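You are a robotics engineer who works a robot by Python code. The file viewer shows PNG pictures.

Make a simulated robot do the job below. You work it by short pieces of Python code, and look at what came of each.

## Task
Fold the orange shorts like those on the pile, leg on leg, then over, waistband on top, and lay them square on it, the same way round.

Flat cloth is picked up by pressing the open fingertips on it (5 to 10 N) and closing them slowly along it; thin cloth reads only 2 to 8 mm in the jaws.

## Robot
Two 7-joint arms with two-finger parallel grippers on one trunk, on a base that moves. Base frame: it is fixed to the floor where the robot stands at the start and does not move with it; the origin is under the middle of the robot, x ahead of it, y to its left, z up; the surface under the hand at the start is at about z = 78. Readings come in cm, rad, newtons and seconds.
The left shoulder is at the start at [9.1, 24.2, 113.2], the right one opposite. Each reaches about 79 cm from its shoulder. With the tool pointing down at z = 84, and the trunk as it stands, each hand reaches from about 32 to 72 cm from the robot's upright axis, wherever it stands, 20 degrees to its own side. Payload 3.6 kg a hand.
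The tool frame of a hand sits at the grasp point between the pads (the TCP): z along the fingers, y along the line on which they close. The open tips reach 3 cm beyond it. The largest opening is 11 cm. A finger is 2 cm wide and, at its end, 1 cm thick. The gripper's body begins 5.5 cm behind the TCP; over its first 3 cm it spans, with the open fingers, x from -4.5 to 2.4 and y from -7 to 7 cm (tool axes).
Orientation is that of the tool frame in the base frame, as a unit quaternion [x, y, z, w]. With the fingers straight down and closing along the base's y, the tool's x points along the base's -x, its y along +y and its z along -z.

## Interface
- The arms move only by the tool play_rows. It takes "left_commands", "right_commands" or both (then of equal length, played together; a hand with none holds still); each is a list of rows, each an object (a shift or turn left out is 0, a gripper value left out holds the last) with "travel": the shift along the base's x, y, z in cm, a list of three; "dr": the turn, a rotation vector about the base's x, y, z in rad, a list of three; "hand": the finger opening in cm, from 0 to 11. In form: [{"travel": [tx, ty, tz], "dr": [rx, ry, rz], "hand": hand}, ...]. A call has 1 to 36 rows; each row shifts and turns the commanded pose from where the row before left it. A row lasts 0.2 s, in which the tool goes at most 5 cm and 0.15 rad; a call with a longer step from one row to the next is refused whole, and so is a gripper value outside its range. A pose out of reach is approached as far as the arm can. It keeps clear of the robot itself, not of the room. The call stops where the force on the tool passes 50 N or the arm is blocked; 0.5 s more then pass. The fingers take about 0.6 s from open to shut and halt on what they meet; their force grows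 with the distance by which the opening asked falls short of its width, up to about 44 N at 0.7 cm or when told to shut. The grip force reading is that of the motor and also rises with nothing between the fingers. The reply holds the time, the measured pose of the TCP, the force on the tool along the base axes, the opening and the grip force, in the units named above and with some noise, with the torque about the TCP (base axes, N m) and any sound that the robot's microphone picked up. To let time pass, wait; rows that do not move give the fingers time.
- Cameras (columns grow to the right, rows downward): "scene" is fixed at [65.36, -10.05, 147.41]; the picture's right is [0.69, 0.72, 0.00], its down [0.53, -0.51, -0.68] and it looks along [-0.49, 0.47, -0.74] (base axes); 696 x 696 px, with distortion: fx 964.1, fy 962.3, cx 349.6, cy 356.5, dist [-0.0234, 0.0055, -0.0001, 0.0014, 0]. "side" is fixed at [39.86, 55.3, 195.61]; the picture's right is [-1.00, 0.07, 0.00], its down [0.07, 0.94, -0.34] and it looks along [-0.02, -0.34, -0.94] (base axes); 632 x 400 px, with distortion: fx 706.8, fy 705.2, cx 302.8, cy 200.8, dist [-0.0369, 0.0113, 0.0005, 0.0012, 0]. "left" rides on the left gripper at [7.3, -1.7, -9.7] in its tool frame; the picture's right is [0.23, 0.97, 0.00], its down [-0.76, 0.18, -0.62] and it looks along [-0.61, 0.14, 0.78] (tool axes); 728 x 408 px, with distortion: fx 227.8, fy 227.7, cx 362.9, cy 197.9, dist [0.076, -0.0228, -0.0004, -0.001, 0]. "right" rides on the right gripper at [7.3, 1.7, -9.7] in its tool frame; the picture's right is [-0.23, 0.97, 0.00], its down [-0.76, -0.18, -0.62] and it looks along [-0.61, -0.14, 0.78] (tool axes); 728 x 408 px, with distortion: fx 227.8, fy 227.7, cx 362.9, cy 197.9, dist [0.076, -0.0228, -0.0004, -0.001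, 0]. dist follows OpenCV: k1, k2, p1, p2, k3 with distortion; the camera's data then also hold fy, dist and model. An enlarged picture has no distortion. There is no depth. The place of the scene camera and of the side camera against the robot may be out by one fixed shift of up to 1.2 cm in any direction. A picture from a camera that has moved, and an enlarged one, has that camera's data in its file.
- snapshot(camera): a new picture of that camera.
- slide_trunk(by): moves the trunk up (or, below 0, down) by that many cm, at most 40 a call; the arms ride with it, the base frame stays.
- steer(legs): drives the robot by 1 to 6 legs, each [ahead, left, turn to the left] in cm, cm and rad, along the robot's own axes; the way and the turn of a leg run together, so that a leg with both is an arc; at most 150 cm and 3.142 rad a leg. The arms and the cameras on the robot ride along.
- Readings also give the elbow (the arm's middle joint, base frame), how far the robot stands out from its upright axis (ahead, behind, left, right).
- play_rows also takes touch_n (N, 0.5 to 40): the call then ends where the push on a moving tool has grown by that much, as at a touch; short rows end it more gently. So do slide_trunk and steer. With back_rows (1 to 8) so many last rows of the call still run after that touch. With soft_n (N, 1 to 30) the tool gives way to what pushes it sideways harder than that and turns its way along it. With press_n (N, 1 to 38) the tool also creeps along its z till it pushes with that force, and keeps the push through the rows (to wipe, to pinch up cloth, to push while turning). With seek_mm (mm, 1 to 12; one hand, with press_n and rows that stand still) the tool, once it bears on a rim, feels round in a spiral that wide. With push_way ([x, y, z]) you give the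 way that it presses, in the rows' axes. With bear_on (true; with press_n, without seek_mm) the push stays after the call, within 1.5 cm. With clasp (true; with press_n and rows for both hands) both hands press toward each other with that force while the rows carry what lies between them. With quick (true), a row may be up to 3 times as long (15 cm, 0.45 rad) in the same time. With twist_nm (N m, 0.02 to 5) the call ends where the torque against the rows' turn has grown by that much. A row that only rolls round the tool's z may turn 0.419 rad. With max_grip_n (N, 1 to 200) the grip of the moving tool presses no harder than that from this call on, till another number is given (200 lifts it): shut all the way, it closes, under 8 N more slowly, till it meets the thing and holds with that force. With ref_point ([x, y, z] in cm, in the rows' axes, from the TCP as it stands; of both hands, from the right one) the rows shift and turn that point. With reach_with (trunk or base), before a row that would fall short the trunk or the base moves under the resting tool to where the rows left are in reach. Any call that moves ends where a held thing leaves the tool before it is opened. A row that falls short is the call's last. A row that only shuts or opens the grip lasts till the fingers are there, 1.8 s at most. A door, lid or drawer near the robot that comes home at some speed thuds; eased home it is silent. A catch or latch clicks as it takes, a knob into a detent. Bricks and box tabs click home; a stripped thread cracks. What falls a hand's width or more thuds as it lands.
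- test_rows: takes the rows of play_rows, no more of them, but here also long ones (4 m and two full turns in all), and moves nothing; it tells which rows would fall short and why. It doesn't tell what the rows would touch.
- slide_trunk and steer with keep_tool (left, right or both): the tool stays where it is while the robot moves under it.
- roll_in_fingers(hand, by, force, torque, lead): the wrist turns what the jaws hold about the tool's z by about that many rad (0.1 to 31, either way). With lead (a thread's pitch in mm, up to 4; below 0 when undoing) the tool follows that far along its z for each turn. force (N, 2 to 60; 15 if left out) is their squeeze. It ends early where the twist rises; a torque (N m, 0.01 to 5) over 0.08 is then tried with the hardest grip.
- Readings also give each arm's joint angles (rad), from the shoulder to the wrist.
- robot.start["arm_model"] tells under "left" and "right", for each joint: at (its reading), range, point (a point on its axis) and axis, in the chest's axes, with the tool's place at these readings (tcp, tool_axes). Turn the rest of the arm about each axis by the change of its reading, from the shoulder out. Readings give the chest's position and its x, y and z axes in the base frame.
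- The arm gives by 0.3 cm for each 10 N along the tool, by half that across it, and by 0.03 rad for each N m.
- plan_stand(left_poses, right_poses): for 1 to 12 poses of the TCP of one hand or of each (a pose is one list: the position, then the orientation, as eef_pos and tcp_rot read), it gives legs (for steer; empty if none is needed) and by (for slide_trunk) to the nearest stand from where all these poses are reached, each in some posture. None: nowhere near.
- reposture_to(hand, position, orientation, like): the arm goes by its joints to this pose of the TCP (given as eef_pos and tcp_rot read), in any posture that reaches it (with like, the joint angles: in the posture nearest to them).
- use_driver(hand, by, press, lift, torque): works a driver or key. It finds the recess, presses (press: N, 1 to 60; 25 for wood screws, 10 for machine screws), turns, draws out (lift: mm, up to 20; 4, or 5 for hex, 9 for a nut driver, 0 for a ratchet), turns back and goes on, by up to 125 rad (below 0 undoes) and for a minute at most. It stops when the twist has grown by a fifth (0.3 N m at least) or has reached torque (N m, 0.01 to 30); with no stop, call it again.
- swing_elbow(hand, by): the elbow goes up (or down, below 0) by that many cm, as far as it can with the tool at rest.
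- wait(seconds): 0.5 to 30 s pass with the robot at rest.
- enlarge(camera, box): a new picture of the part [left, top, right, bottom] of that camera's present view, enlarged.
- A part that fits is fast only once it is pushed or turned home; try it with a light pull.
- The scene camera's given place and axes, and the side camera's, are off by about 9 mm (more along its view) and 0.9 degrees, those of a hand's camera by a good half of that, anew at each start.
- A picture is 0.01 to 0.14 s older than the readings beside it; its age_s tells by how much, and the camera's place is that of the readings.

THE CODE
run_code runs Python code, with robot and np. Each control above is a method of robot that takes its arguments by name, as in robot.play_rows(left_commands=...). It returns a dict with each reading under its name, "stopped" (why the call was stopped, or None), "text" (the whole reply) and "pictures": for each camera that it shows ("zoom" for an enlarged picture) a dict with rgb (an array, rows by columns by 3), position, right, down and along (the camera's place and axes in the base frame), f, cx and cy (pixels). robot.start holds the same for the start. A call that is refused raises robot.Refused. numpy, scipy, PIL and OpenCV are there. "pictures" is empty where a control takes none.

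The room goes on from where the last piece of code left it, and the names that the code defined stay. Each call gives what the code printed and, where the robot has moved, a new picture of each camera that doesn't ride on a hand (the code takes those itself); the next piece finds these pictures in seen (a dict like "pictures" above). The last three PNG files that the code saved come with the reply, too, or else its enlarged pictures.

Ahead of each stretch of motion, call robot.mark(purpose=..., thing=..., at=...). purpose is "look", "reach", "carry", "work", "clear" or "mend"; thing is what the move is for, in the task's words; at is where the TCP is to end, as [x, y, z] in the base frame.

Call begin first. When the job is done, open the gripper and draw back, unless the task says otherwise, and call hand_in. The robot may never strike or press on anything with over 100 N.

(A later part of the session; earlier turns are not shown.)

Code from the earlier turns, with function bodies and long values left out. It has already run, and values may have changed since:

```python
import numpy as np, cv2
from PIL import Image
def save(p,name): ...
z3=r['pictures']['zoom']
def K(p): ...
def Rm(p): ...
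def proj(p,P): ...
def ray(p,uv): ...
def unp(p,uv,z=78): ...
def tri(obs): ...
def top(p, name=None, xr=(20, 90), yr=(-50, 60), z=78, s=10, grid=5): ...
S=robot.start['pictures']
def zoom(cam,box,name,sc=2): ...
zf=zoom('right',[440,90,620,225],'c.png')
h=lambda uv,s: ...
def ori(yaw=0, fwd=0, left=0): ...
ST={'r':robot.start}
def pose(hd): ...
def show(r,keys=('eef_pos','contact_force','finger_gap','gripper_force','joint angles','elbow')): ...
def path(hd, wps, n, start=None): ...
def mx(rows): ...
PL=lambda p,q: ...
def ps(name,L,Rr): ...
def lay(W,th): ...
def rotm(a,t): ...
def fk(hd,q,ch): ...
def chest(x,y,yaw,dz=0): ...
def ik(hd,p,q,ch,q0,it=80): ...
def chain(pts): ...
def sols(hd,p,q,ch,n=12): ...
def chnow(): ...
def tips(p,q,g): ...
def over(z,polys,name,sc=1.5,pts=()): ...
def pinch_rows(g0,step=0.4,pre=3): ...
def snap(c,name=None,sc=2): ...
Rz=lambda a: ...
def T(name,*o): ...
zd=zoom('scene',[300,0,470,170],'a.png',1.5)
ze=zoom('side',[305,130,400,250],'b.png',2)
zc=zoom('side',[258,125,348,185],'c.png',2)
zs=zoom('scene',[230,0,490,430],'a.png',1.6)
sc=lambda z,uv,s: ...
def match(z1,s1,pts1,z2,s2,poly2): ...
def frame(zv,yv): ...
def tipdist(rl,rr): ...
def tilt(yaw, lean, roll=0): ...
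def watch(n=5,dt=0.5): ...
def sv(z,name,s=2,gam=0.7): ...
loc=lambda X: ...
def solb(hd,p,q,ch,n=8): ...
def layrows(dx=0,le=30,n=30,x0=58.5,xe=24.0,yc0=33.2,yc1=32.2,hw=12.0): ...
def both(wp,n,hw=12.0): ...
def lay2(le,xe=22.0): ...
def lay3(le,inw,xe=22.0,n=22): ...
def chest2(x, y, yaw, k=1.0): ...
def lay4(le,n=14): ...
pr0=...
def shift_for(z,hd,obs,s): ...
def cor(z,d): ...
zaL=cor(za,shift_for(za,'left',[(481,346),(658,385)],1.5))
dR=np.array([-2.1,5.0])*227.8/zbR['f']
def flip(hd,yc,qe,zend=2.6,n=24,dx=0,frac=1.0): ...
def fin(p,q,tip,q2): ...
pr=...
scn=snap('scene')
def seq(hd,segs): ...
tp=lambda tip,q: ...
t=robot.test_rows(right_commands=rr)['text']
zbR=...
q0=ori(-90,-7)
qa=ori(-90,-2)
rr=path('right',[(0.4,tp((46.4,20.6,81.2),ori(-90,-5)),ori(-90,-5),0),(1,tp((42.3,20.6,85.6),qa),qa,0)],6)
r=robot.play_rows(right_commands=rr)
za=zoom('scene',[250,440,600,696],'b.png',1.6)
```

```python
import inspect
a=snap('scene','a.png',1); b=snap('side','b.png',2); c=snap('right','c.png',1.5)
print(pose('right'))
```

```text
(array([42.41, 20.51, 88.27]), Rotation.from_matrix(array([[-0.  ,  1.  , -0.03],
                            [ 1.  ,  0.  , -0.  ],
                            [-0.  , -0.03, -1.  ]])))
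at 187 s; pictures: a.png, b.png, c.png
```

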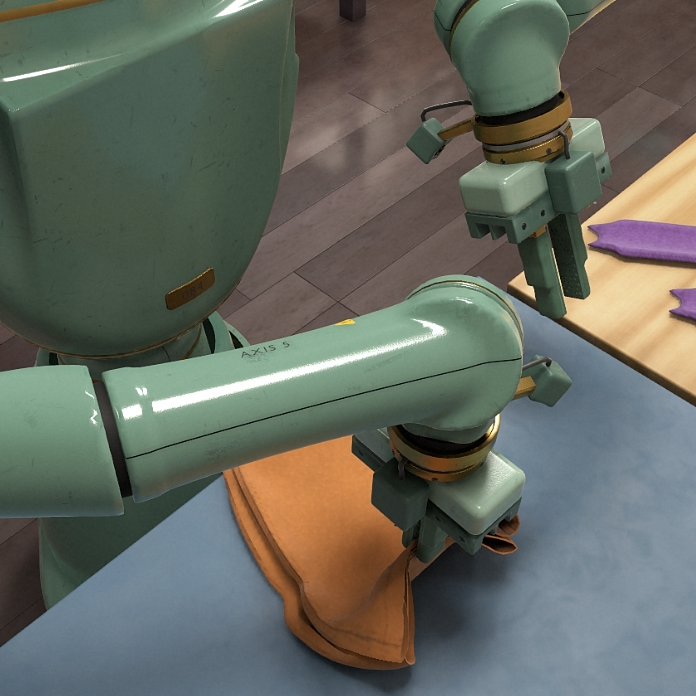

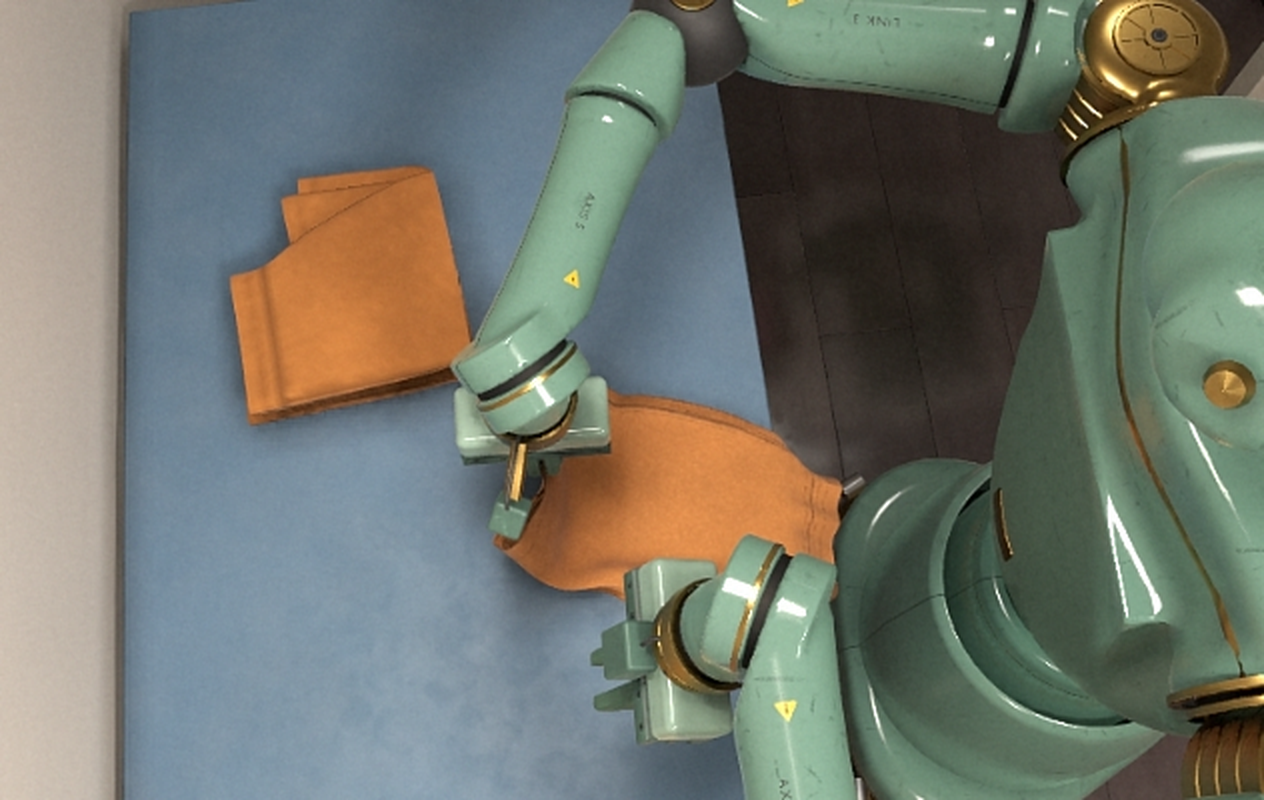

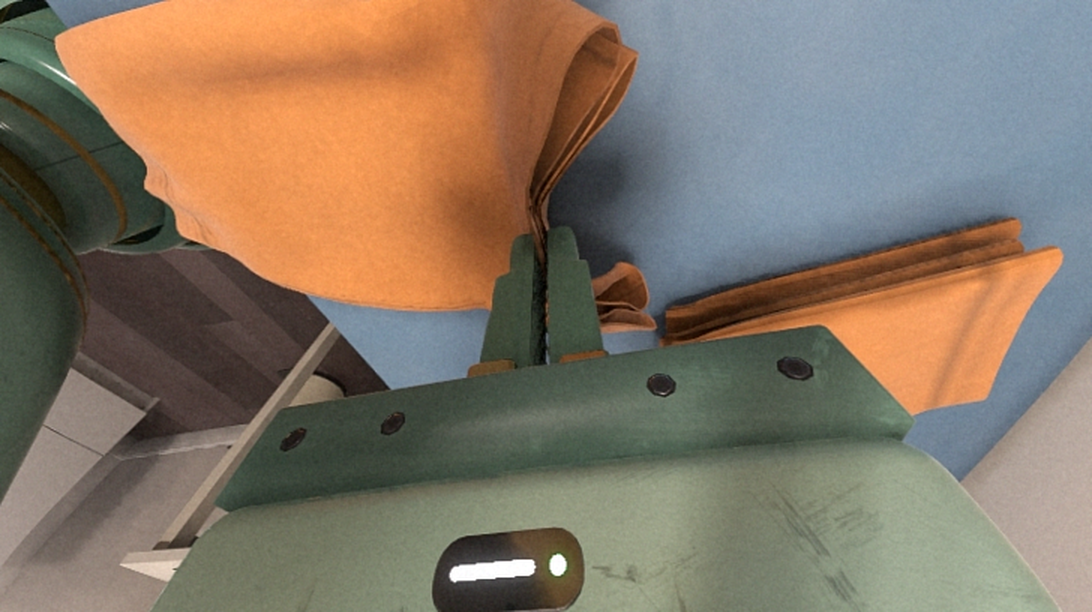

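```python
q1=ori(-90,0); q2=ori(-90,4)
W=[(0.5,tp((38.5,20.6,89.0),q1),None,None),(1,tp((32.5,20.6,89.6),q2),q2,None)]
rows=path('right',W,9); print(mx(rows))
t=robot.test_rows(right_commands=rows); print(t['text'][:300])
robot.mark(purpose='work',thing='orange shorts (fold over)',at=[float(a) for a in tp((23.3,20.6,80.5),ori(-90,10))])
r=robot.play_rows(right_commands=rows); show(r)
c=snap('right','c.png',1.5); l=snap('left','l.png',1.5)
```

```text
(np.float64(1.56), np.float64(0.014))
every row is in reach
t 189.2 stopped None base [-11.84, 27.18, 0.007]
  left eef_pos=[37.08, 39.85, 96.96] contact_force=[1.2, 0.9, 0.3] finger_gap=1.98 gripper_force=0.1 joint angles=[1.997, 0.656, -1.637, 2.183, 1.873, -1.833, 2.124] elbow=[24.6, 68.3, 115.09] zax [ 0.42  0.01 -0.91] xax [-0.91 -0.01 -0.42]
  right eef_pos=[32.3, 20.62, 92.67] contact_force=[0.0, 0.3, -0.4] finger_gap=0.38 gripper_force=43.9 joint angles=[1.798, 0.464, -1.517, 2.032, -2.271, 1.979, -0.648] elbow=[28.0, -8.22, 110.21] zax [ 0.07  0.   -1.  ] xax [0.01 1.   0.  ]
at 190 s; pictures: scene, side, c.png, l.png
```

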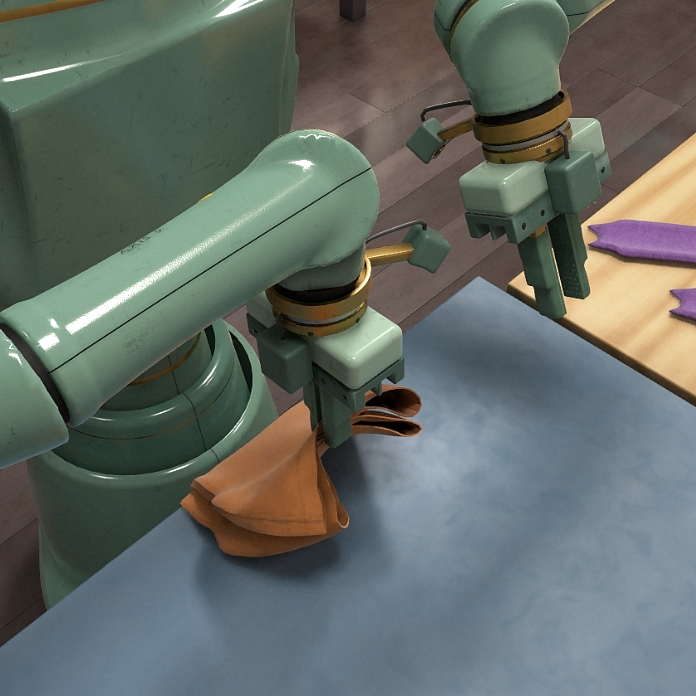

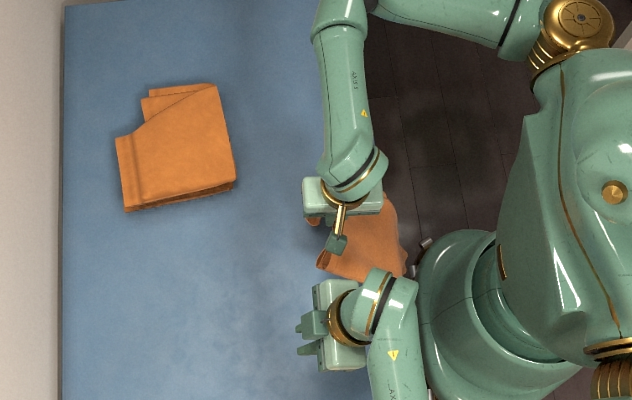

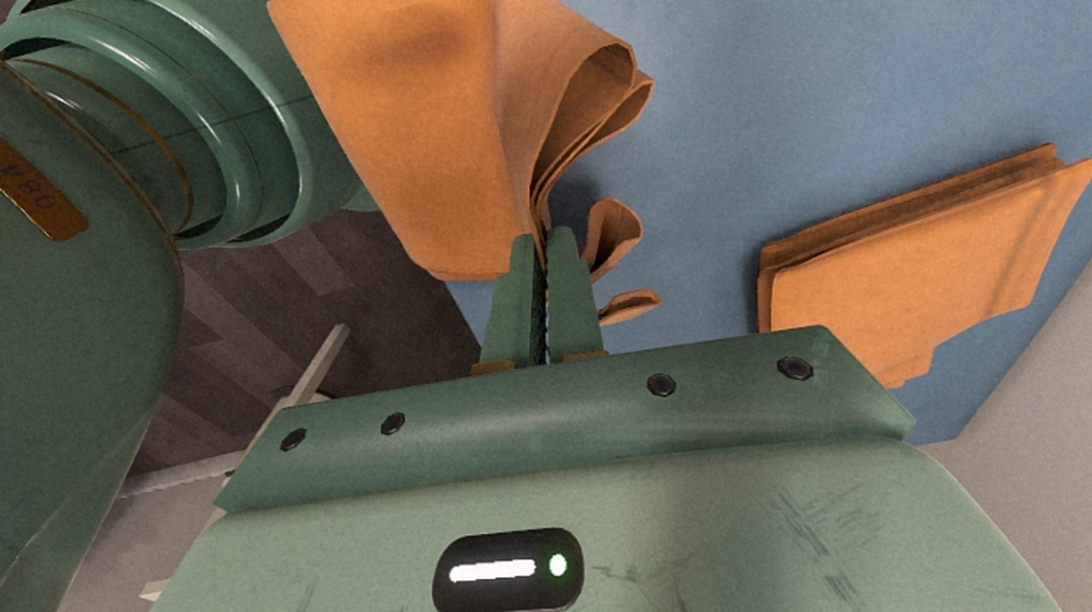

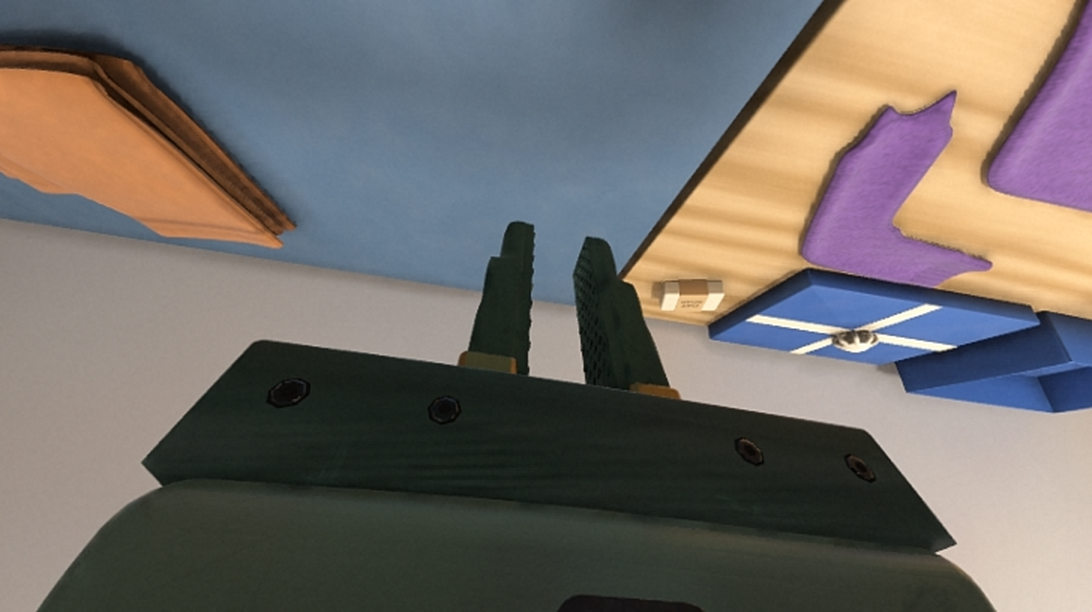

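```python
z1=zoom('scene',[150,340,450,600],'z1.png',1.5)
z2=zoom('side',[280,160,460,320],'z2.png',1.5)
print(ST['r']['text'][-900:])
for hd in ('left','right'): print([j['range'] for j in robot.start['arm_model'][hd]['joints']] if 'joints' in robot.start['arm_model'][hd] else robot.start['arm_model'][hd])
```

```text
ft_tcp_rot: [-0.005, 0.977, 0.004, 0.214]
left_contact_force: [1.2, 0.9, 0.3]
left_wrist_torque: [-0.14, 0.15, -0.04]
left_finger_gap: 1.98
left_gripper_force: 0.1
left_joint angles: [1.997, 0.656, -1.637, 2.183, 1.873, -1.833, 2.124]
left_elbow: [24.6, 68.3, 115.09]
right_eef_pos: [32.3, 20.62, 92.67]
right_tcp_rot: [0.709, 0.704, 0.025, 0.024]
right_contact_force: [0.0, 0.3, -0.4]
right_wrist_torque: [-0.04, 0.01, 0.03]
right_finger_gap: 0.38
right_gripper_force: 43.9
right_joint angles: [1.798, 0.464, -1.517, 2.032, -2.271, 1.979, -0.648]
right_elbow: [28.0, -8.22, 110.21]
right joints allow a turn about the tool's z of: [4.014, -2.443]
trunk travel left (down, up): [-21.9, 54.4]
robot x, y, heading: [-11.84, 27.18, 0.007]
stands out: [51.0, 31.0, 47.0, 41.0]
chest position: [-3.16, 27.27, 110.6]
chest axes: [[0.9733, 0.003, -0.2297], [-0.0031, 1.0, -0.0001], [0.2297, 0.0008, 0.9733]]
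{'at': [0.4934, 2.29057, -0.49061, 2.14134, 2.52078, -1.36066, 0.55205], 'range': [[-1.15192, 2.96706], [-0.40143, 2.56563], [-2.56563, 2.56563], [0.03491, 2.51327], [-2.86234, 2.86234], [-2.86234, 2.86234], [-3.00197, 3.00197]], 'point': [[1.94, 17.34, 0.02], [1.94, 24.15, 0.02], [-0.98, 31.18, 5.46], [-5.05, 48.51, 18.45], [4.55, 49.51, 17.97], [23.43, 46.68, 13.58], [24.49, 46.67, 8.18]], 'axis': [[0.0, -1.0, -0.0002], [0.8806, -0.0001, 0.474], [0.3125, -0.7518, -0.5806], [-0.1006, 0.5816, -0.8072], [-0.9637, 0.1446, 0.2243], [-0.5357, -0.7406, 0.4057], [-0.1932, 0.0019, 0.9812]], 'slides': [False, False, False, False, False, False, False], 'tcp': [27.1, 46.64, -5.06], 'tool_axes': [[-0.9811, -0.0094, -0.1932], [-0.0088, 1.0, -0.0036], [0.1932, -0.0019, -0.9812]]}
{'at': [2.04134, 0.0658, -1.35263, 2.06909, -1.89386, 2.01394, -1.75772], 'range': [[-1.15192, 2.96706], [-0.40143, 2.56563], [-2.56563, 2.56563], [0.03491, 2.51327], [-2.86234, 2.86234], [-2.86234, 2.86234], [-3.00197, 3.00197]], 'point': [[1.95, -17.39, 0.01], [1.95, -24.2, 0.01], [10.27, -24.81, 4.25], [29.57, -23.41, 14.79], [27.54, -14.04, 16.06], [18.51, 3.33, 15.65], [19.62, 3.34, 10.26]], 'axis': [[0.0, -1.0, -0.0002], [0.4538, 0.0002, -0.8911], [0.8892, -0.0658, 0.4528], [-0.4557, -0.2162, 0.8635], [-0.4611, 0.8871, -0.0212], [-0.7306, 0.1683, -0.6618], [0.2028, 0.0016, -0.9792]], 'slides': [False, False, False, False, False, False, False], 'tcp': [22.36, 3.36, -2.96], 'tool_axes': [[-0.9792, 0.0076, -0.2027], [0.0072, 1.0, 0.0031], [0.2028, 0.0016, -0.9792]]}
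at 191 s; pictures: z1.png, z2.png
```

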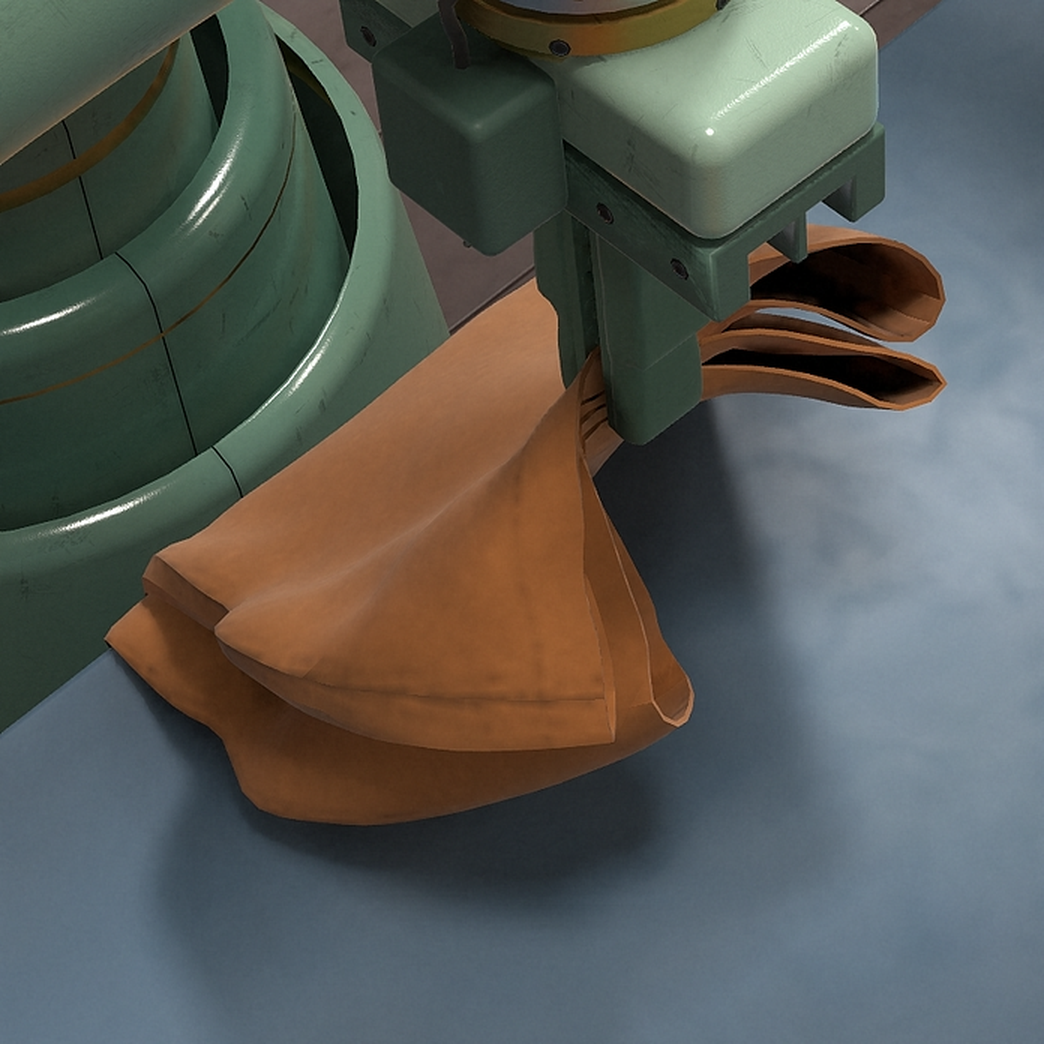

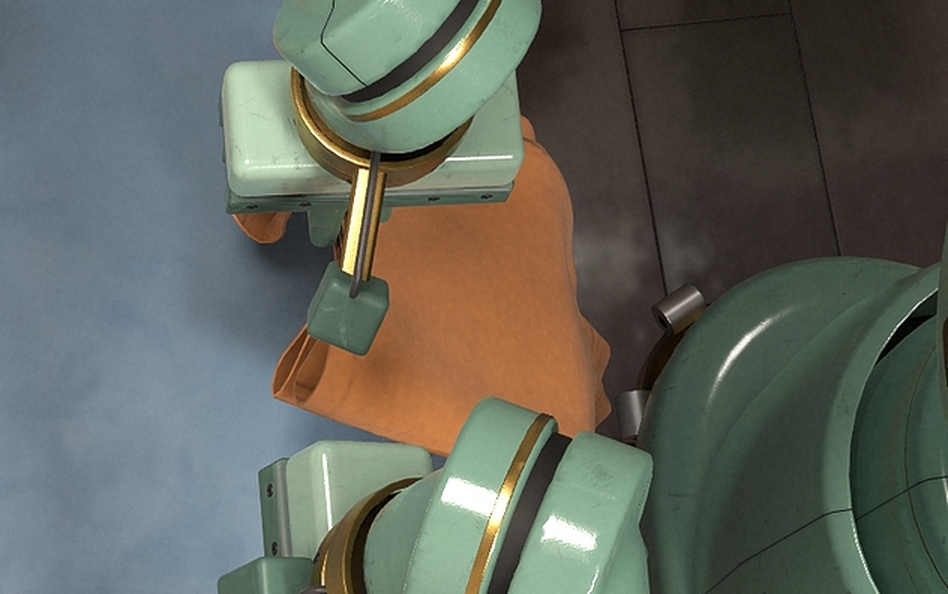

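```python
print(S.keys())
import glob,os
fs=sorted(glob.glob('*.png'),key=os.path.getmtime); print(fs[-60:])
pics=[k for k,v in globals().items() if isinstance(v,dict) and 'rgb' in v]
for k in pics: print(k,np.round(globals()[k]['position'],0),np.round(globals()[k]['along'],2),globals()[k]['rgb'].shape)
sd=snap('side')
for px in [(428,243),(410,275),(414,300),(440,233),(470,230),(422,340),(440,385)]:
    print(px,[np.round(unp(sd,px,z),1) for z in (8,25)])
```

```text
dict_keys(['scene', 'right', 'left', 'side'])
['z3.png', 'left.png', 'right.png', 't1.png', 't2.png', 't3.png', 'a.png', 'b.png', 'c.png', 'l.png', 'z1.png', 'z2.png']
z1 [ 65. -10. 147.] [-0.49  0.47 -0.74] (696, 696, 3)
z2 [ 40.  55. 196.] [-0.02 -0.34 -0.94] (396, 632, 3)
z3 [ 65. -10. 147.] [-0.49  0.47 -0.74] (696, 696, 3)
c [ 33.  28. 102.] [-0.09 -0.61 -0.79] (408, 728, 3)
za [ 65. -10. 147.] [-0.49  0.47 -0.74] (696, 696, 3)
zb [44. 28. 98.] [-0.16 -0.61 -0.77] (409, 728, 3)
zc [ 40.  55. 196.] [-0.02 -0.34 -0.94] (396, 632, 3)
zd [ 65. -10. 147.] [-0.49  0.47 -0.74] (696, 696, 3)
ze [ 40.  55. 196.] [-0.02 -0.34 -0.94] (396, 632, 3)
zf [ 21.   5. 116.] [ 0.61 -0.15 -0.78] (409, 728, 3)
pl [38. 14. 93.] [ 0.61  0.14 -0.78] (408, 728, 3)
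pr [16. 19. 93.] [ 0.64 -0.03 -0.77] (408, 728, 3)
a [ 65. -10. 147.] [-0.49  0.47 -0.74] (696, 696, 3)
b [ 40.  55. 196.] [-0.02 -0.34 -0.94] (400, 632, 3)
pl0 [ 38.  49. 114.] [ 0.61  0.14 -0.78] (408, 728, 3)
zr [ 46.  -4. 119.] [-0.14  0.29 -0.95] (409, 728, 3)
zl [ 43.  48. 127.] [ 0.14 -0.99  0.1 ] (409, 728, 3)
zs [ 65. -10. 147.] [-0.49  0.47 -0.74] (696, 696, 3)
sd [ 40.  55. 196.] [-0.02 -0.34 -0.94] (400, 632, 3)
scn [ 65. -10. 147.] [-0.49  0.47 -0.74] (696, 696, 3)
pr0 [ 18.  45. 114.] [ 0.62  0.07 -0.78] (408, 728, 3)
zaL [38. 49. 98.] [ 0.61  0.14 -0.78] (409, 728, 3)
zbR [50. 28. 95.] [-0.23 -0.61 -0.76] (409, 728, 3)
l [ 26.  38. 103.] [ 0.88  0.15 -0.46] (408, 728, 3)
(428, 243) [array([1.4, 3.4, 8. ]), array([ 4.9,  8.1, 25. ])]
(410, 275) [array([ 7.5, 12. ,  8. ]), array([10.4, 15.9, 25. ])]
(414, 300) [array([ 7.2, 18.9,  8. ]), array([10.2, 22.2, 25. ])]
(440, 233) [array([-2.3,  0.7,  8. ]), array([ 1.5,  5.7, 25. ])]
(470, 230) [array([-10.8,   0.5,   8. ]), array([-6.2,  5.5, 25. ])]
(422, 340) [array([ 6.5, 29.7,  8. ]), array([ 9.5, 32.1, 25. ])]
(440, 385) [array([ 3.3, 41.6,  8. ]), array([ 6.6, 42.8, 25. ])]
at 191 s; pictures: none, as the robot has not moved
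```

```python
ims=[S['left']['rgb'],S['right']['rgb'],pr['rgb'],pr0['rgb'],zf['rgb'][:408],c['rgb']]
Image.fromarray(np.vstack([np.hstack(ims[0:2]),np.hstack(ims[2:4]),np.hstack(ims[4:6])])).save('a.png')
Image.fromarray(S['scene']['rgb']).resize((1044,1044)).save('b.png')
Image.fromarray(S['side']['rgb']).resize((1264,800)).save('c.png')
print(robot.start['text'][-700:])
```

```text
0]
left_finger_gap: 11.0
left_gripper_force: 0.1
left_joint angles: [0.494, 2.29, -0.49, 2.142, 2.52, -1.361, 0.552]
left_elbow: [5.8, 48.5, 132.58]
right_eef_pos: [28.53, 3.41, 106.2]
right_tcp_rot: [0.003, 1.0, 0.001, 0.003]
right_contact_force: [0.0, 0.0, 0.0]
right_wrist_torque: [0.0, 0.0, 0.0]
right_finger_gap: 11.0
right_gripper_force: 0.1
right_joint angles: [2.042, 0.066, -1.353, 2.07, -1.894, 2.014, -1.758]
right_elbow: [39.09, -23.41, 122.19]
trunk travel left (down, up): [-24.9, 51.4]
robot x, y, heading: [-0.17, 0.05, 0.001]
stands out: [46.0, 27.0, 56.0, 30.0]
chest position: [7.16, 0.03, 113.54]
chest axes: [[0.9803, 0.0, -0.1976], [0.0, 1.0, -0.0002], [0.1976, 0.0002, 0.9803]]
at 191 s; pictures: a.png, b.png, c.png
```

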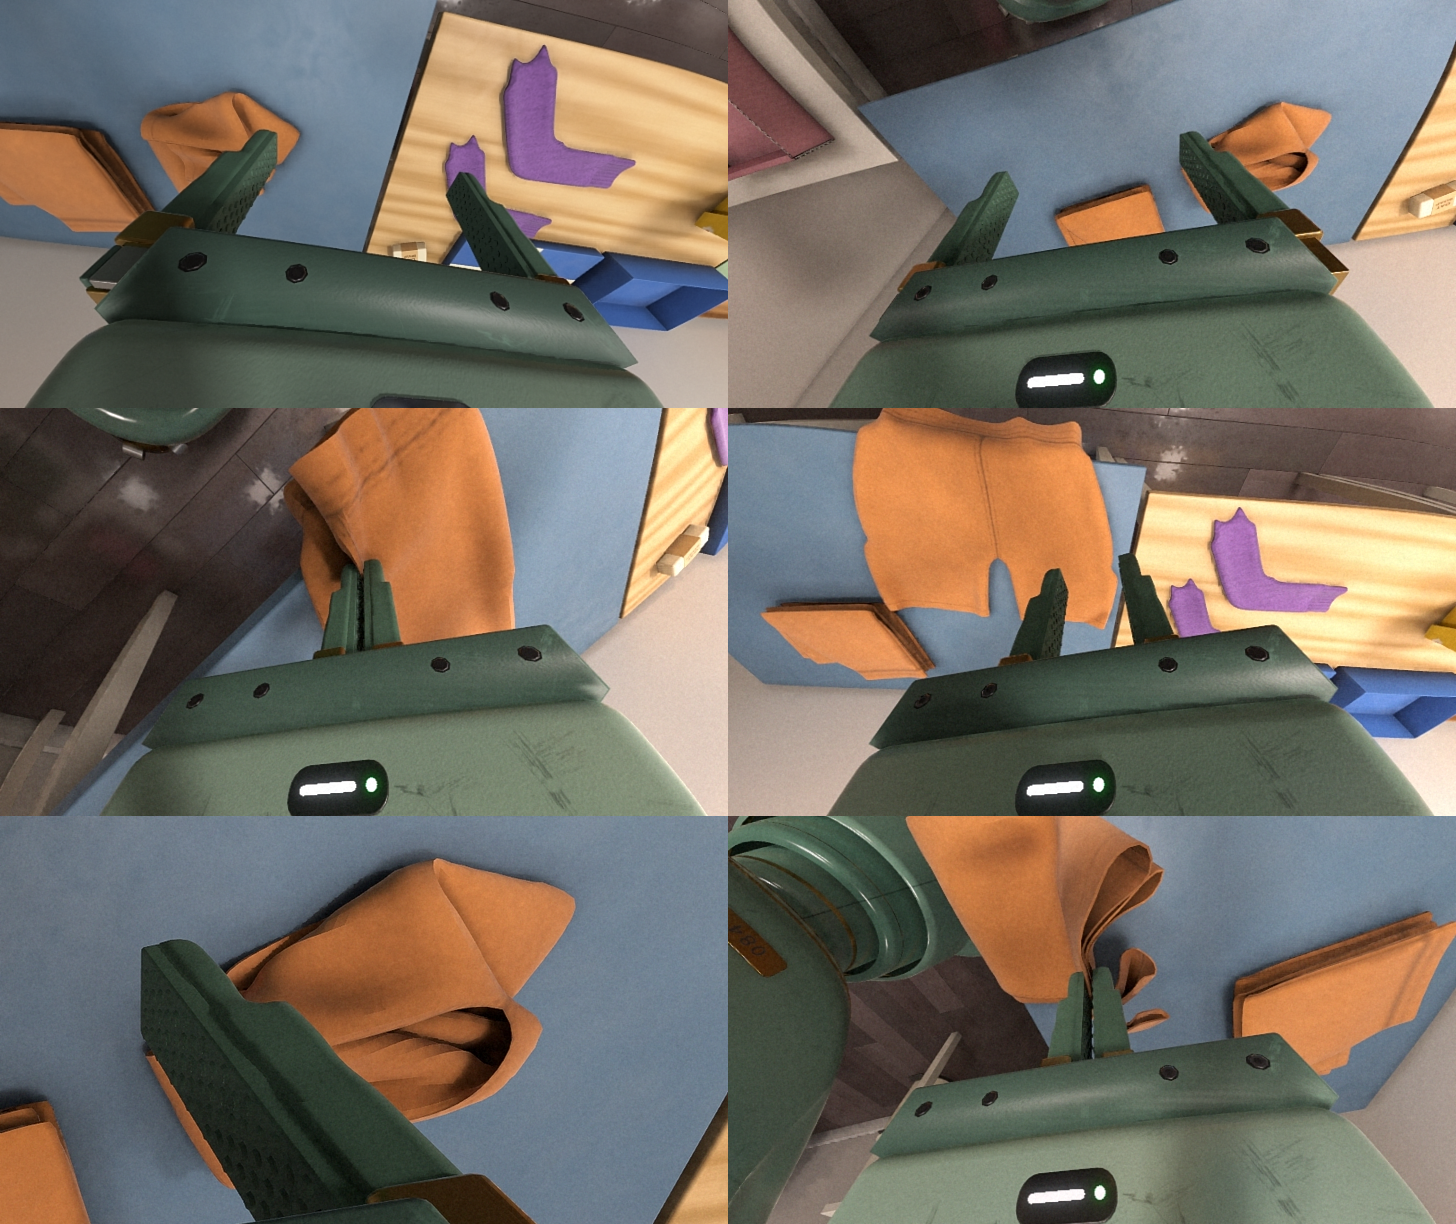

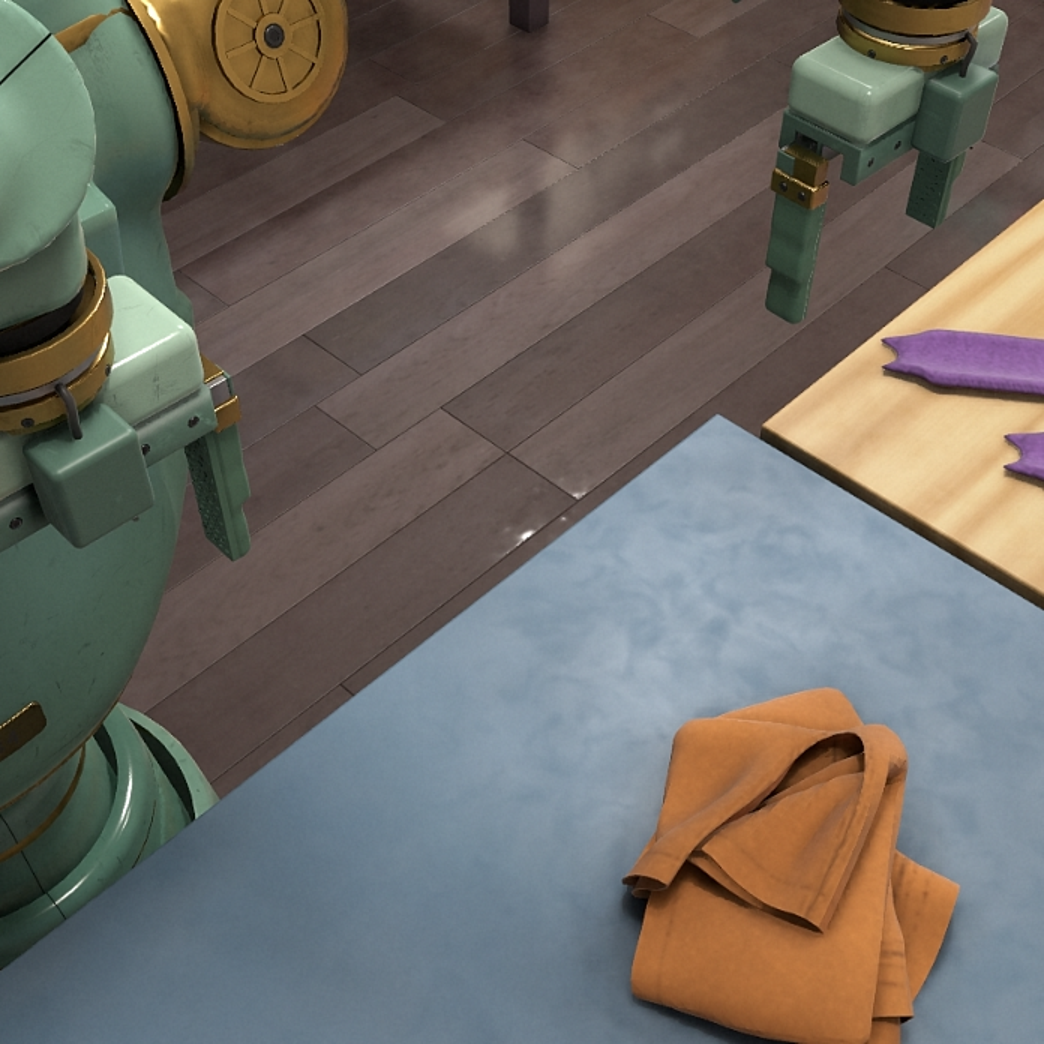

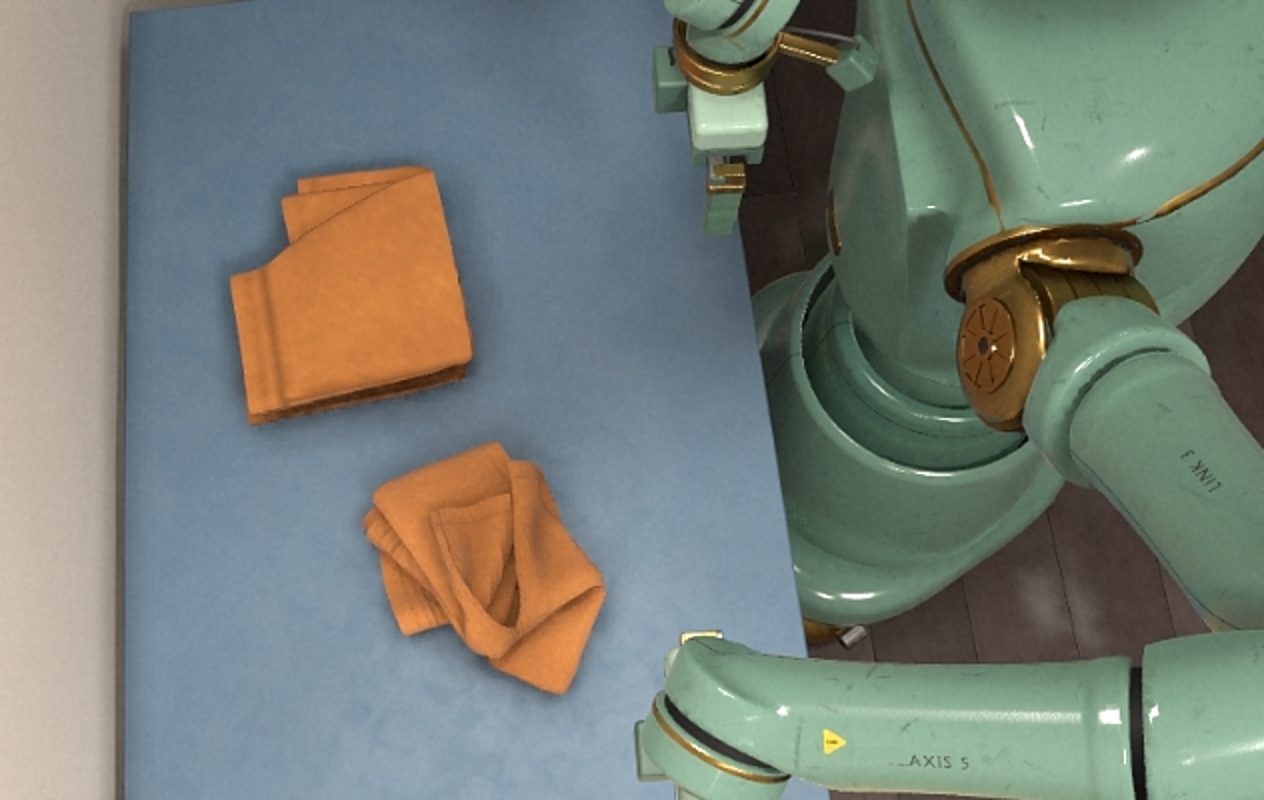

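```python
robot.mark(purpose='mend',thing='orange shorts (draw back onto the table)',at=[57.0,26.5,83.0])
r=robot.steer(legs=[[9,5,0]]); show(r)
q3=ori(-90,-22)
W=[(1,tp((52.5,26.3,85.0),q3),q3,None)]
rows=path('right',W,9); print(mx(rows))
t=robot.test_rows(right_commands=rows); print(t['text'][:400])
if 'every row' in t['text'] and r['stopped'] is None:
    r=robot.play_rows(right_commands=rows); show(r)
c=snap('right','c.png',1.5)
```

```text
t 193.1 stopped None base [-2.1, 32.42, -0.002]
  left eef_pos=[46.39, 44.72, 96.94] contact_force=[1.0, 1.2, 0.3] finger_gap=1.98 gripper_force=0.0 joint angles=[1.997, 0.656, -1.637, 2.183, 1.873, -1.833, 2.124] elbow=[33.89, 73.08, 115.11] zax [ 0.42  0.01 -0.91] xax [-0.91 -0.01 -0.42]
  right eef_pos=[41.53, 25.54, 92.61] contact_force=[-0.7, 0.1, -1.2] finger_gap=0.38 gripper_force=43.8 joint angles=[1.796, 0.463, -1.517, 2.03, -2.269, 1.979, -0.649] elbow=[37.1, -3.31, 110.2] zax [ 0.06 -0.   -1.  ] xax [0.01 1.   0.  ]
(np.float64(1.81), np.float64(0.062))
every row is in reach
t 195.4 stopped None base [-2.12, 32.4, -0.002]
  left eef_pos=[46.32, 44.64, 96.95] contact_force=[0.6, 1.2, 0.4] finger_gap=1.98 gripper_force=0.1 joint angles=[1.997, 0.656, -1.637, 2.183, 1.873, -1.833, 2.124] elbow=[33.89, 73.08, 115.11] zax [ 0.42  0.01 -0.91] xax [-0.91 -0.   -0.42]
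  right eef_pos=[53.62, 26.25, 87.79] contact_force=[-0.2, 0.1, -0.2] finger_gap=0.36 gripper_force=43.8 joint angles=[1.773, 0.126, -1.696, 0.96, -1.96, 2.105, -1.454] elbow=[39.2, 7.02, 108.9] zax [-0.37  0.   -0.93] xax [ 0.  1. -0.]
at 195 s; pictures: scene, side, c.png
```

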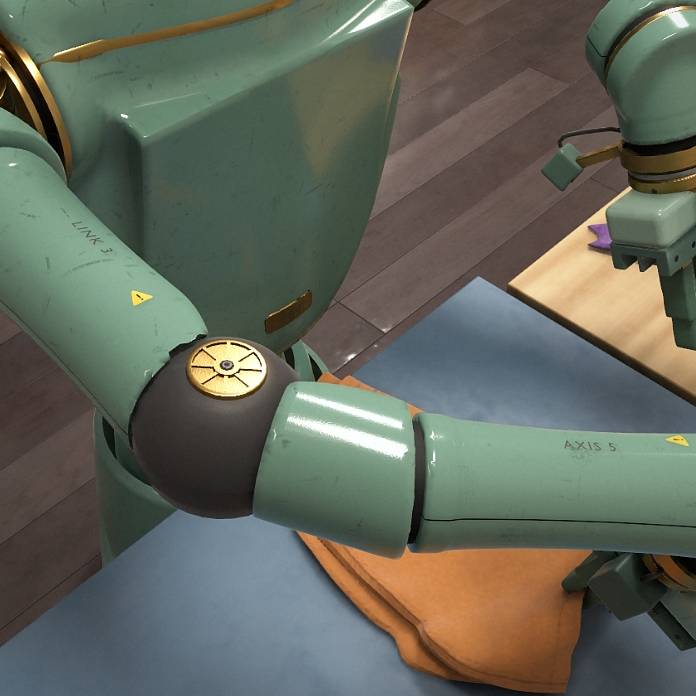

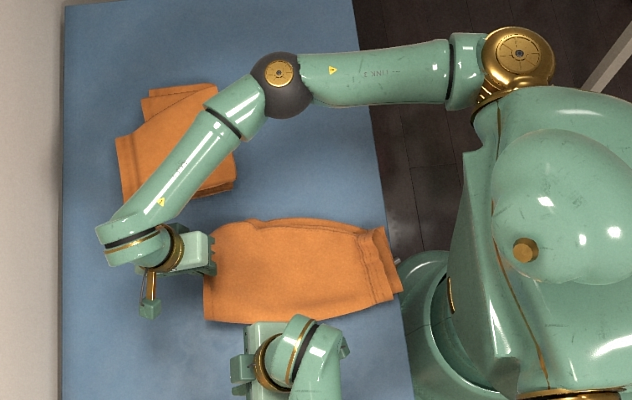

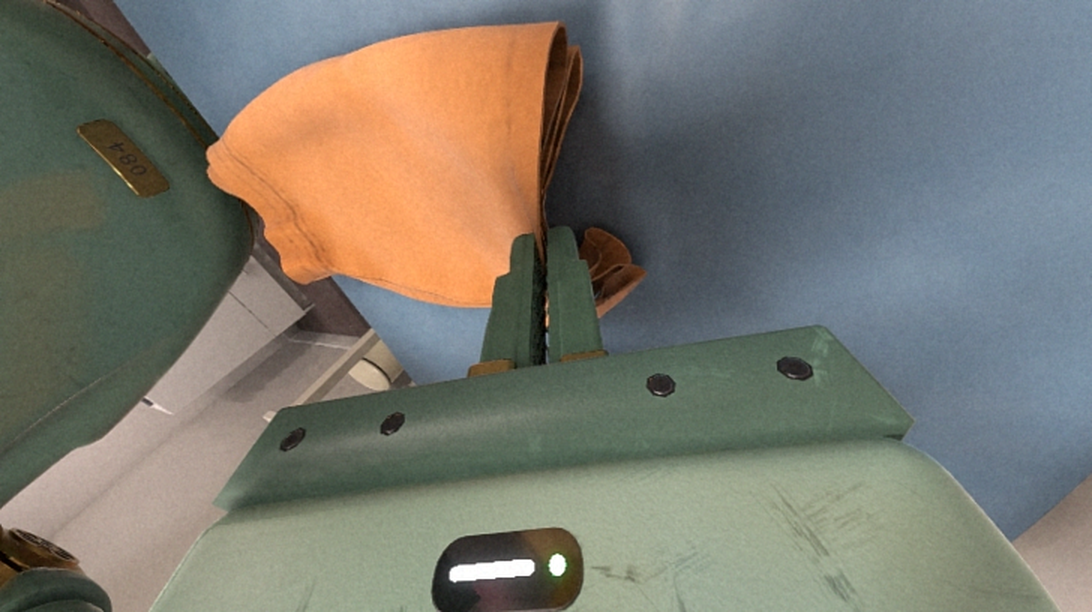

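```python
z2=zoom('side',[180,190,430,346],'z2.png',2)
top(z2,'t1.png',xr=(15,65),yr=(8,48),z=78.8,s=20)
for nm,px in dict(wl=(402,291),wr=(384,227),hr=(220,226),hl=(205,318)).items(): print(nm,np.round(unp(seen['side'],px,79),1))
```

```text
wl [21.4 31.  79. ]
wr [23.2 19.6 79. ]
hr [51.4 17.3 79. ]
hl [54.5 33.2 79. ]
at 196 s; pictures: z2.png, t1.png
```

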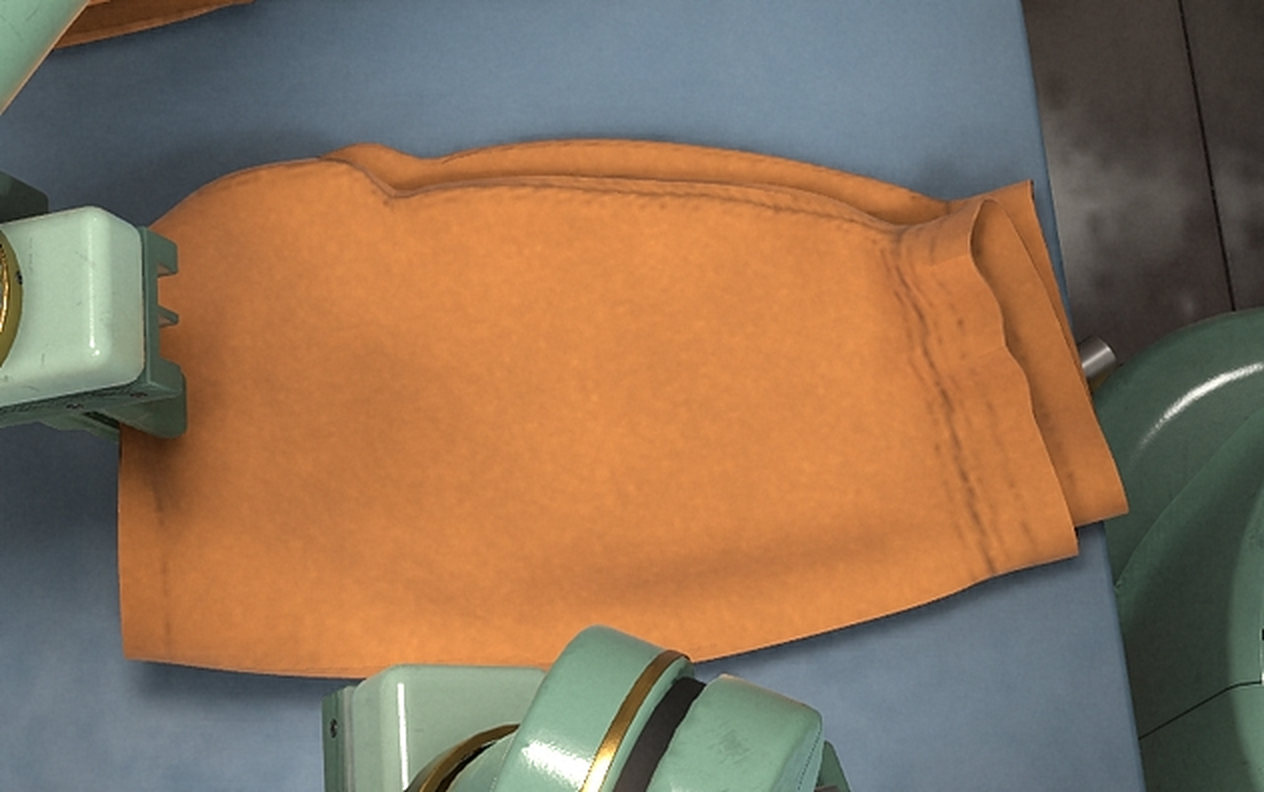

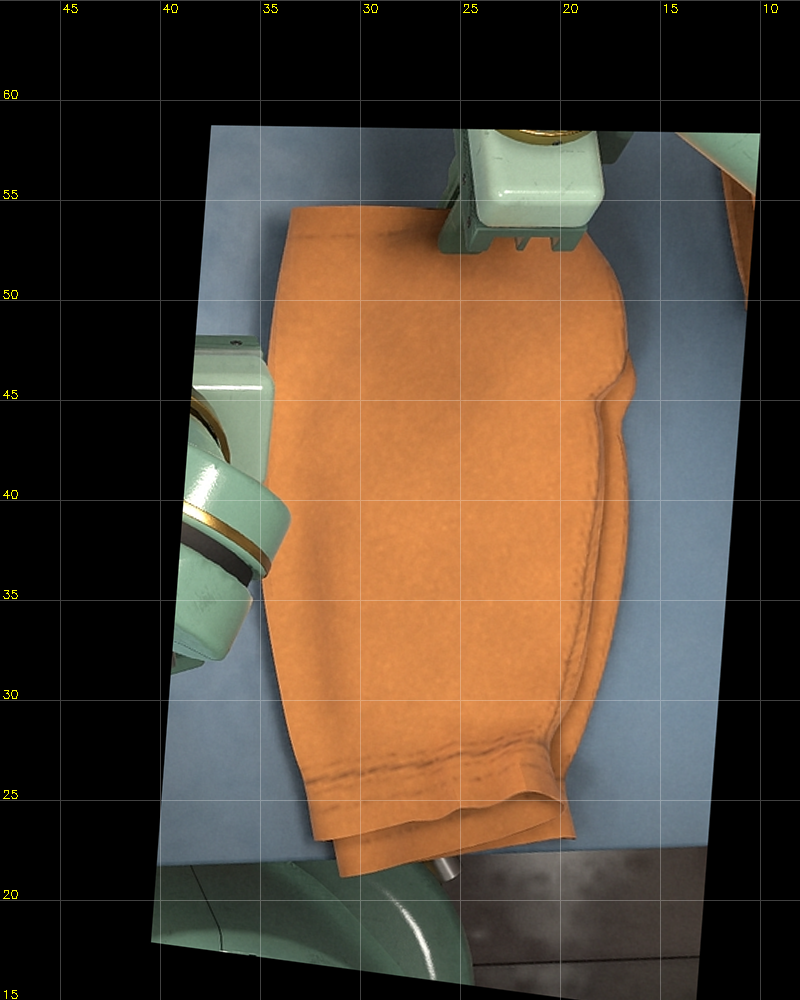

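```python
def fit(im,w,h):
    im=Image.fromarray(im); s=min(w/im.width,h/im.height); im=im.resize((int(im.width*s),int(im.height*s)),Image.LANCZOS); o=Image.new('RGB',(w,h)); o.paste(im,(0,0)); return np.array(o)
Image.fromarray(np.vstack([np.hstack([fit(x['rgb'],520,520) for x in (za,zd,zs)]),np.hstack([fit(x['rgb'],520,520) for x in (scn,z3,a)])])).save('a.png')
Image.fromarray(np.vstack([np.hstack([fit(x['rgb'],780,490) for x in (zc,ze)]),np.hstack([fit(x['rgb'],780,490) for x in (zaL,zbR)])])).save('b.png')
Image.fromarray(pr0['rgb'][0:230,100:420]).resize((1280,920),Image.LANCZOS).save('c.png')
```

```text
at 196 s; pictures: a.png, b.png, c.png
```

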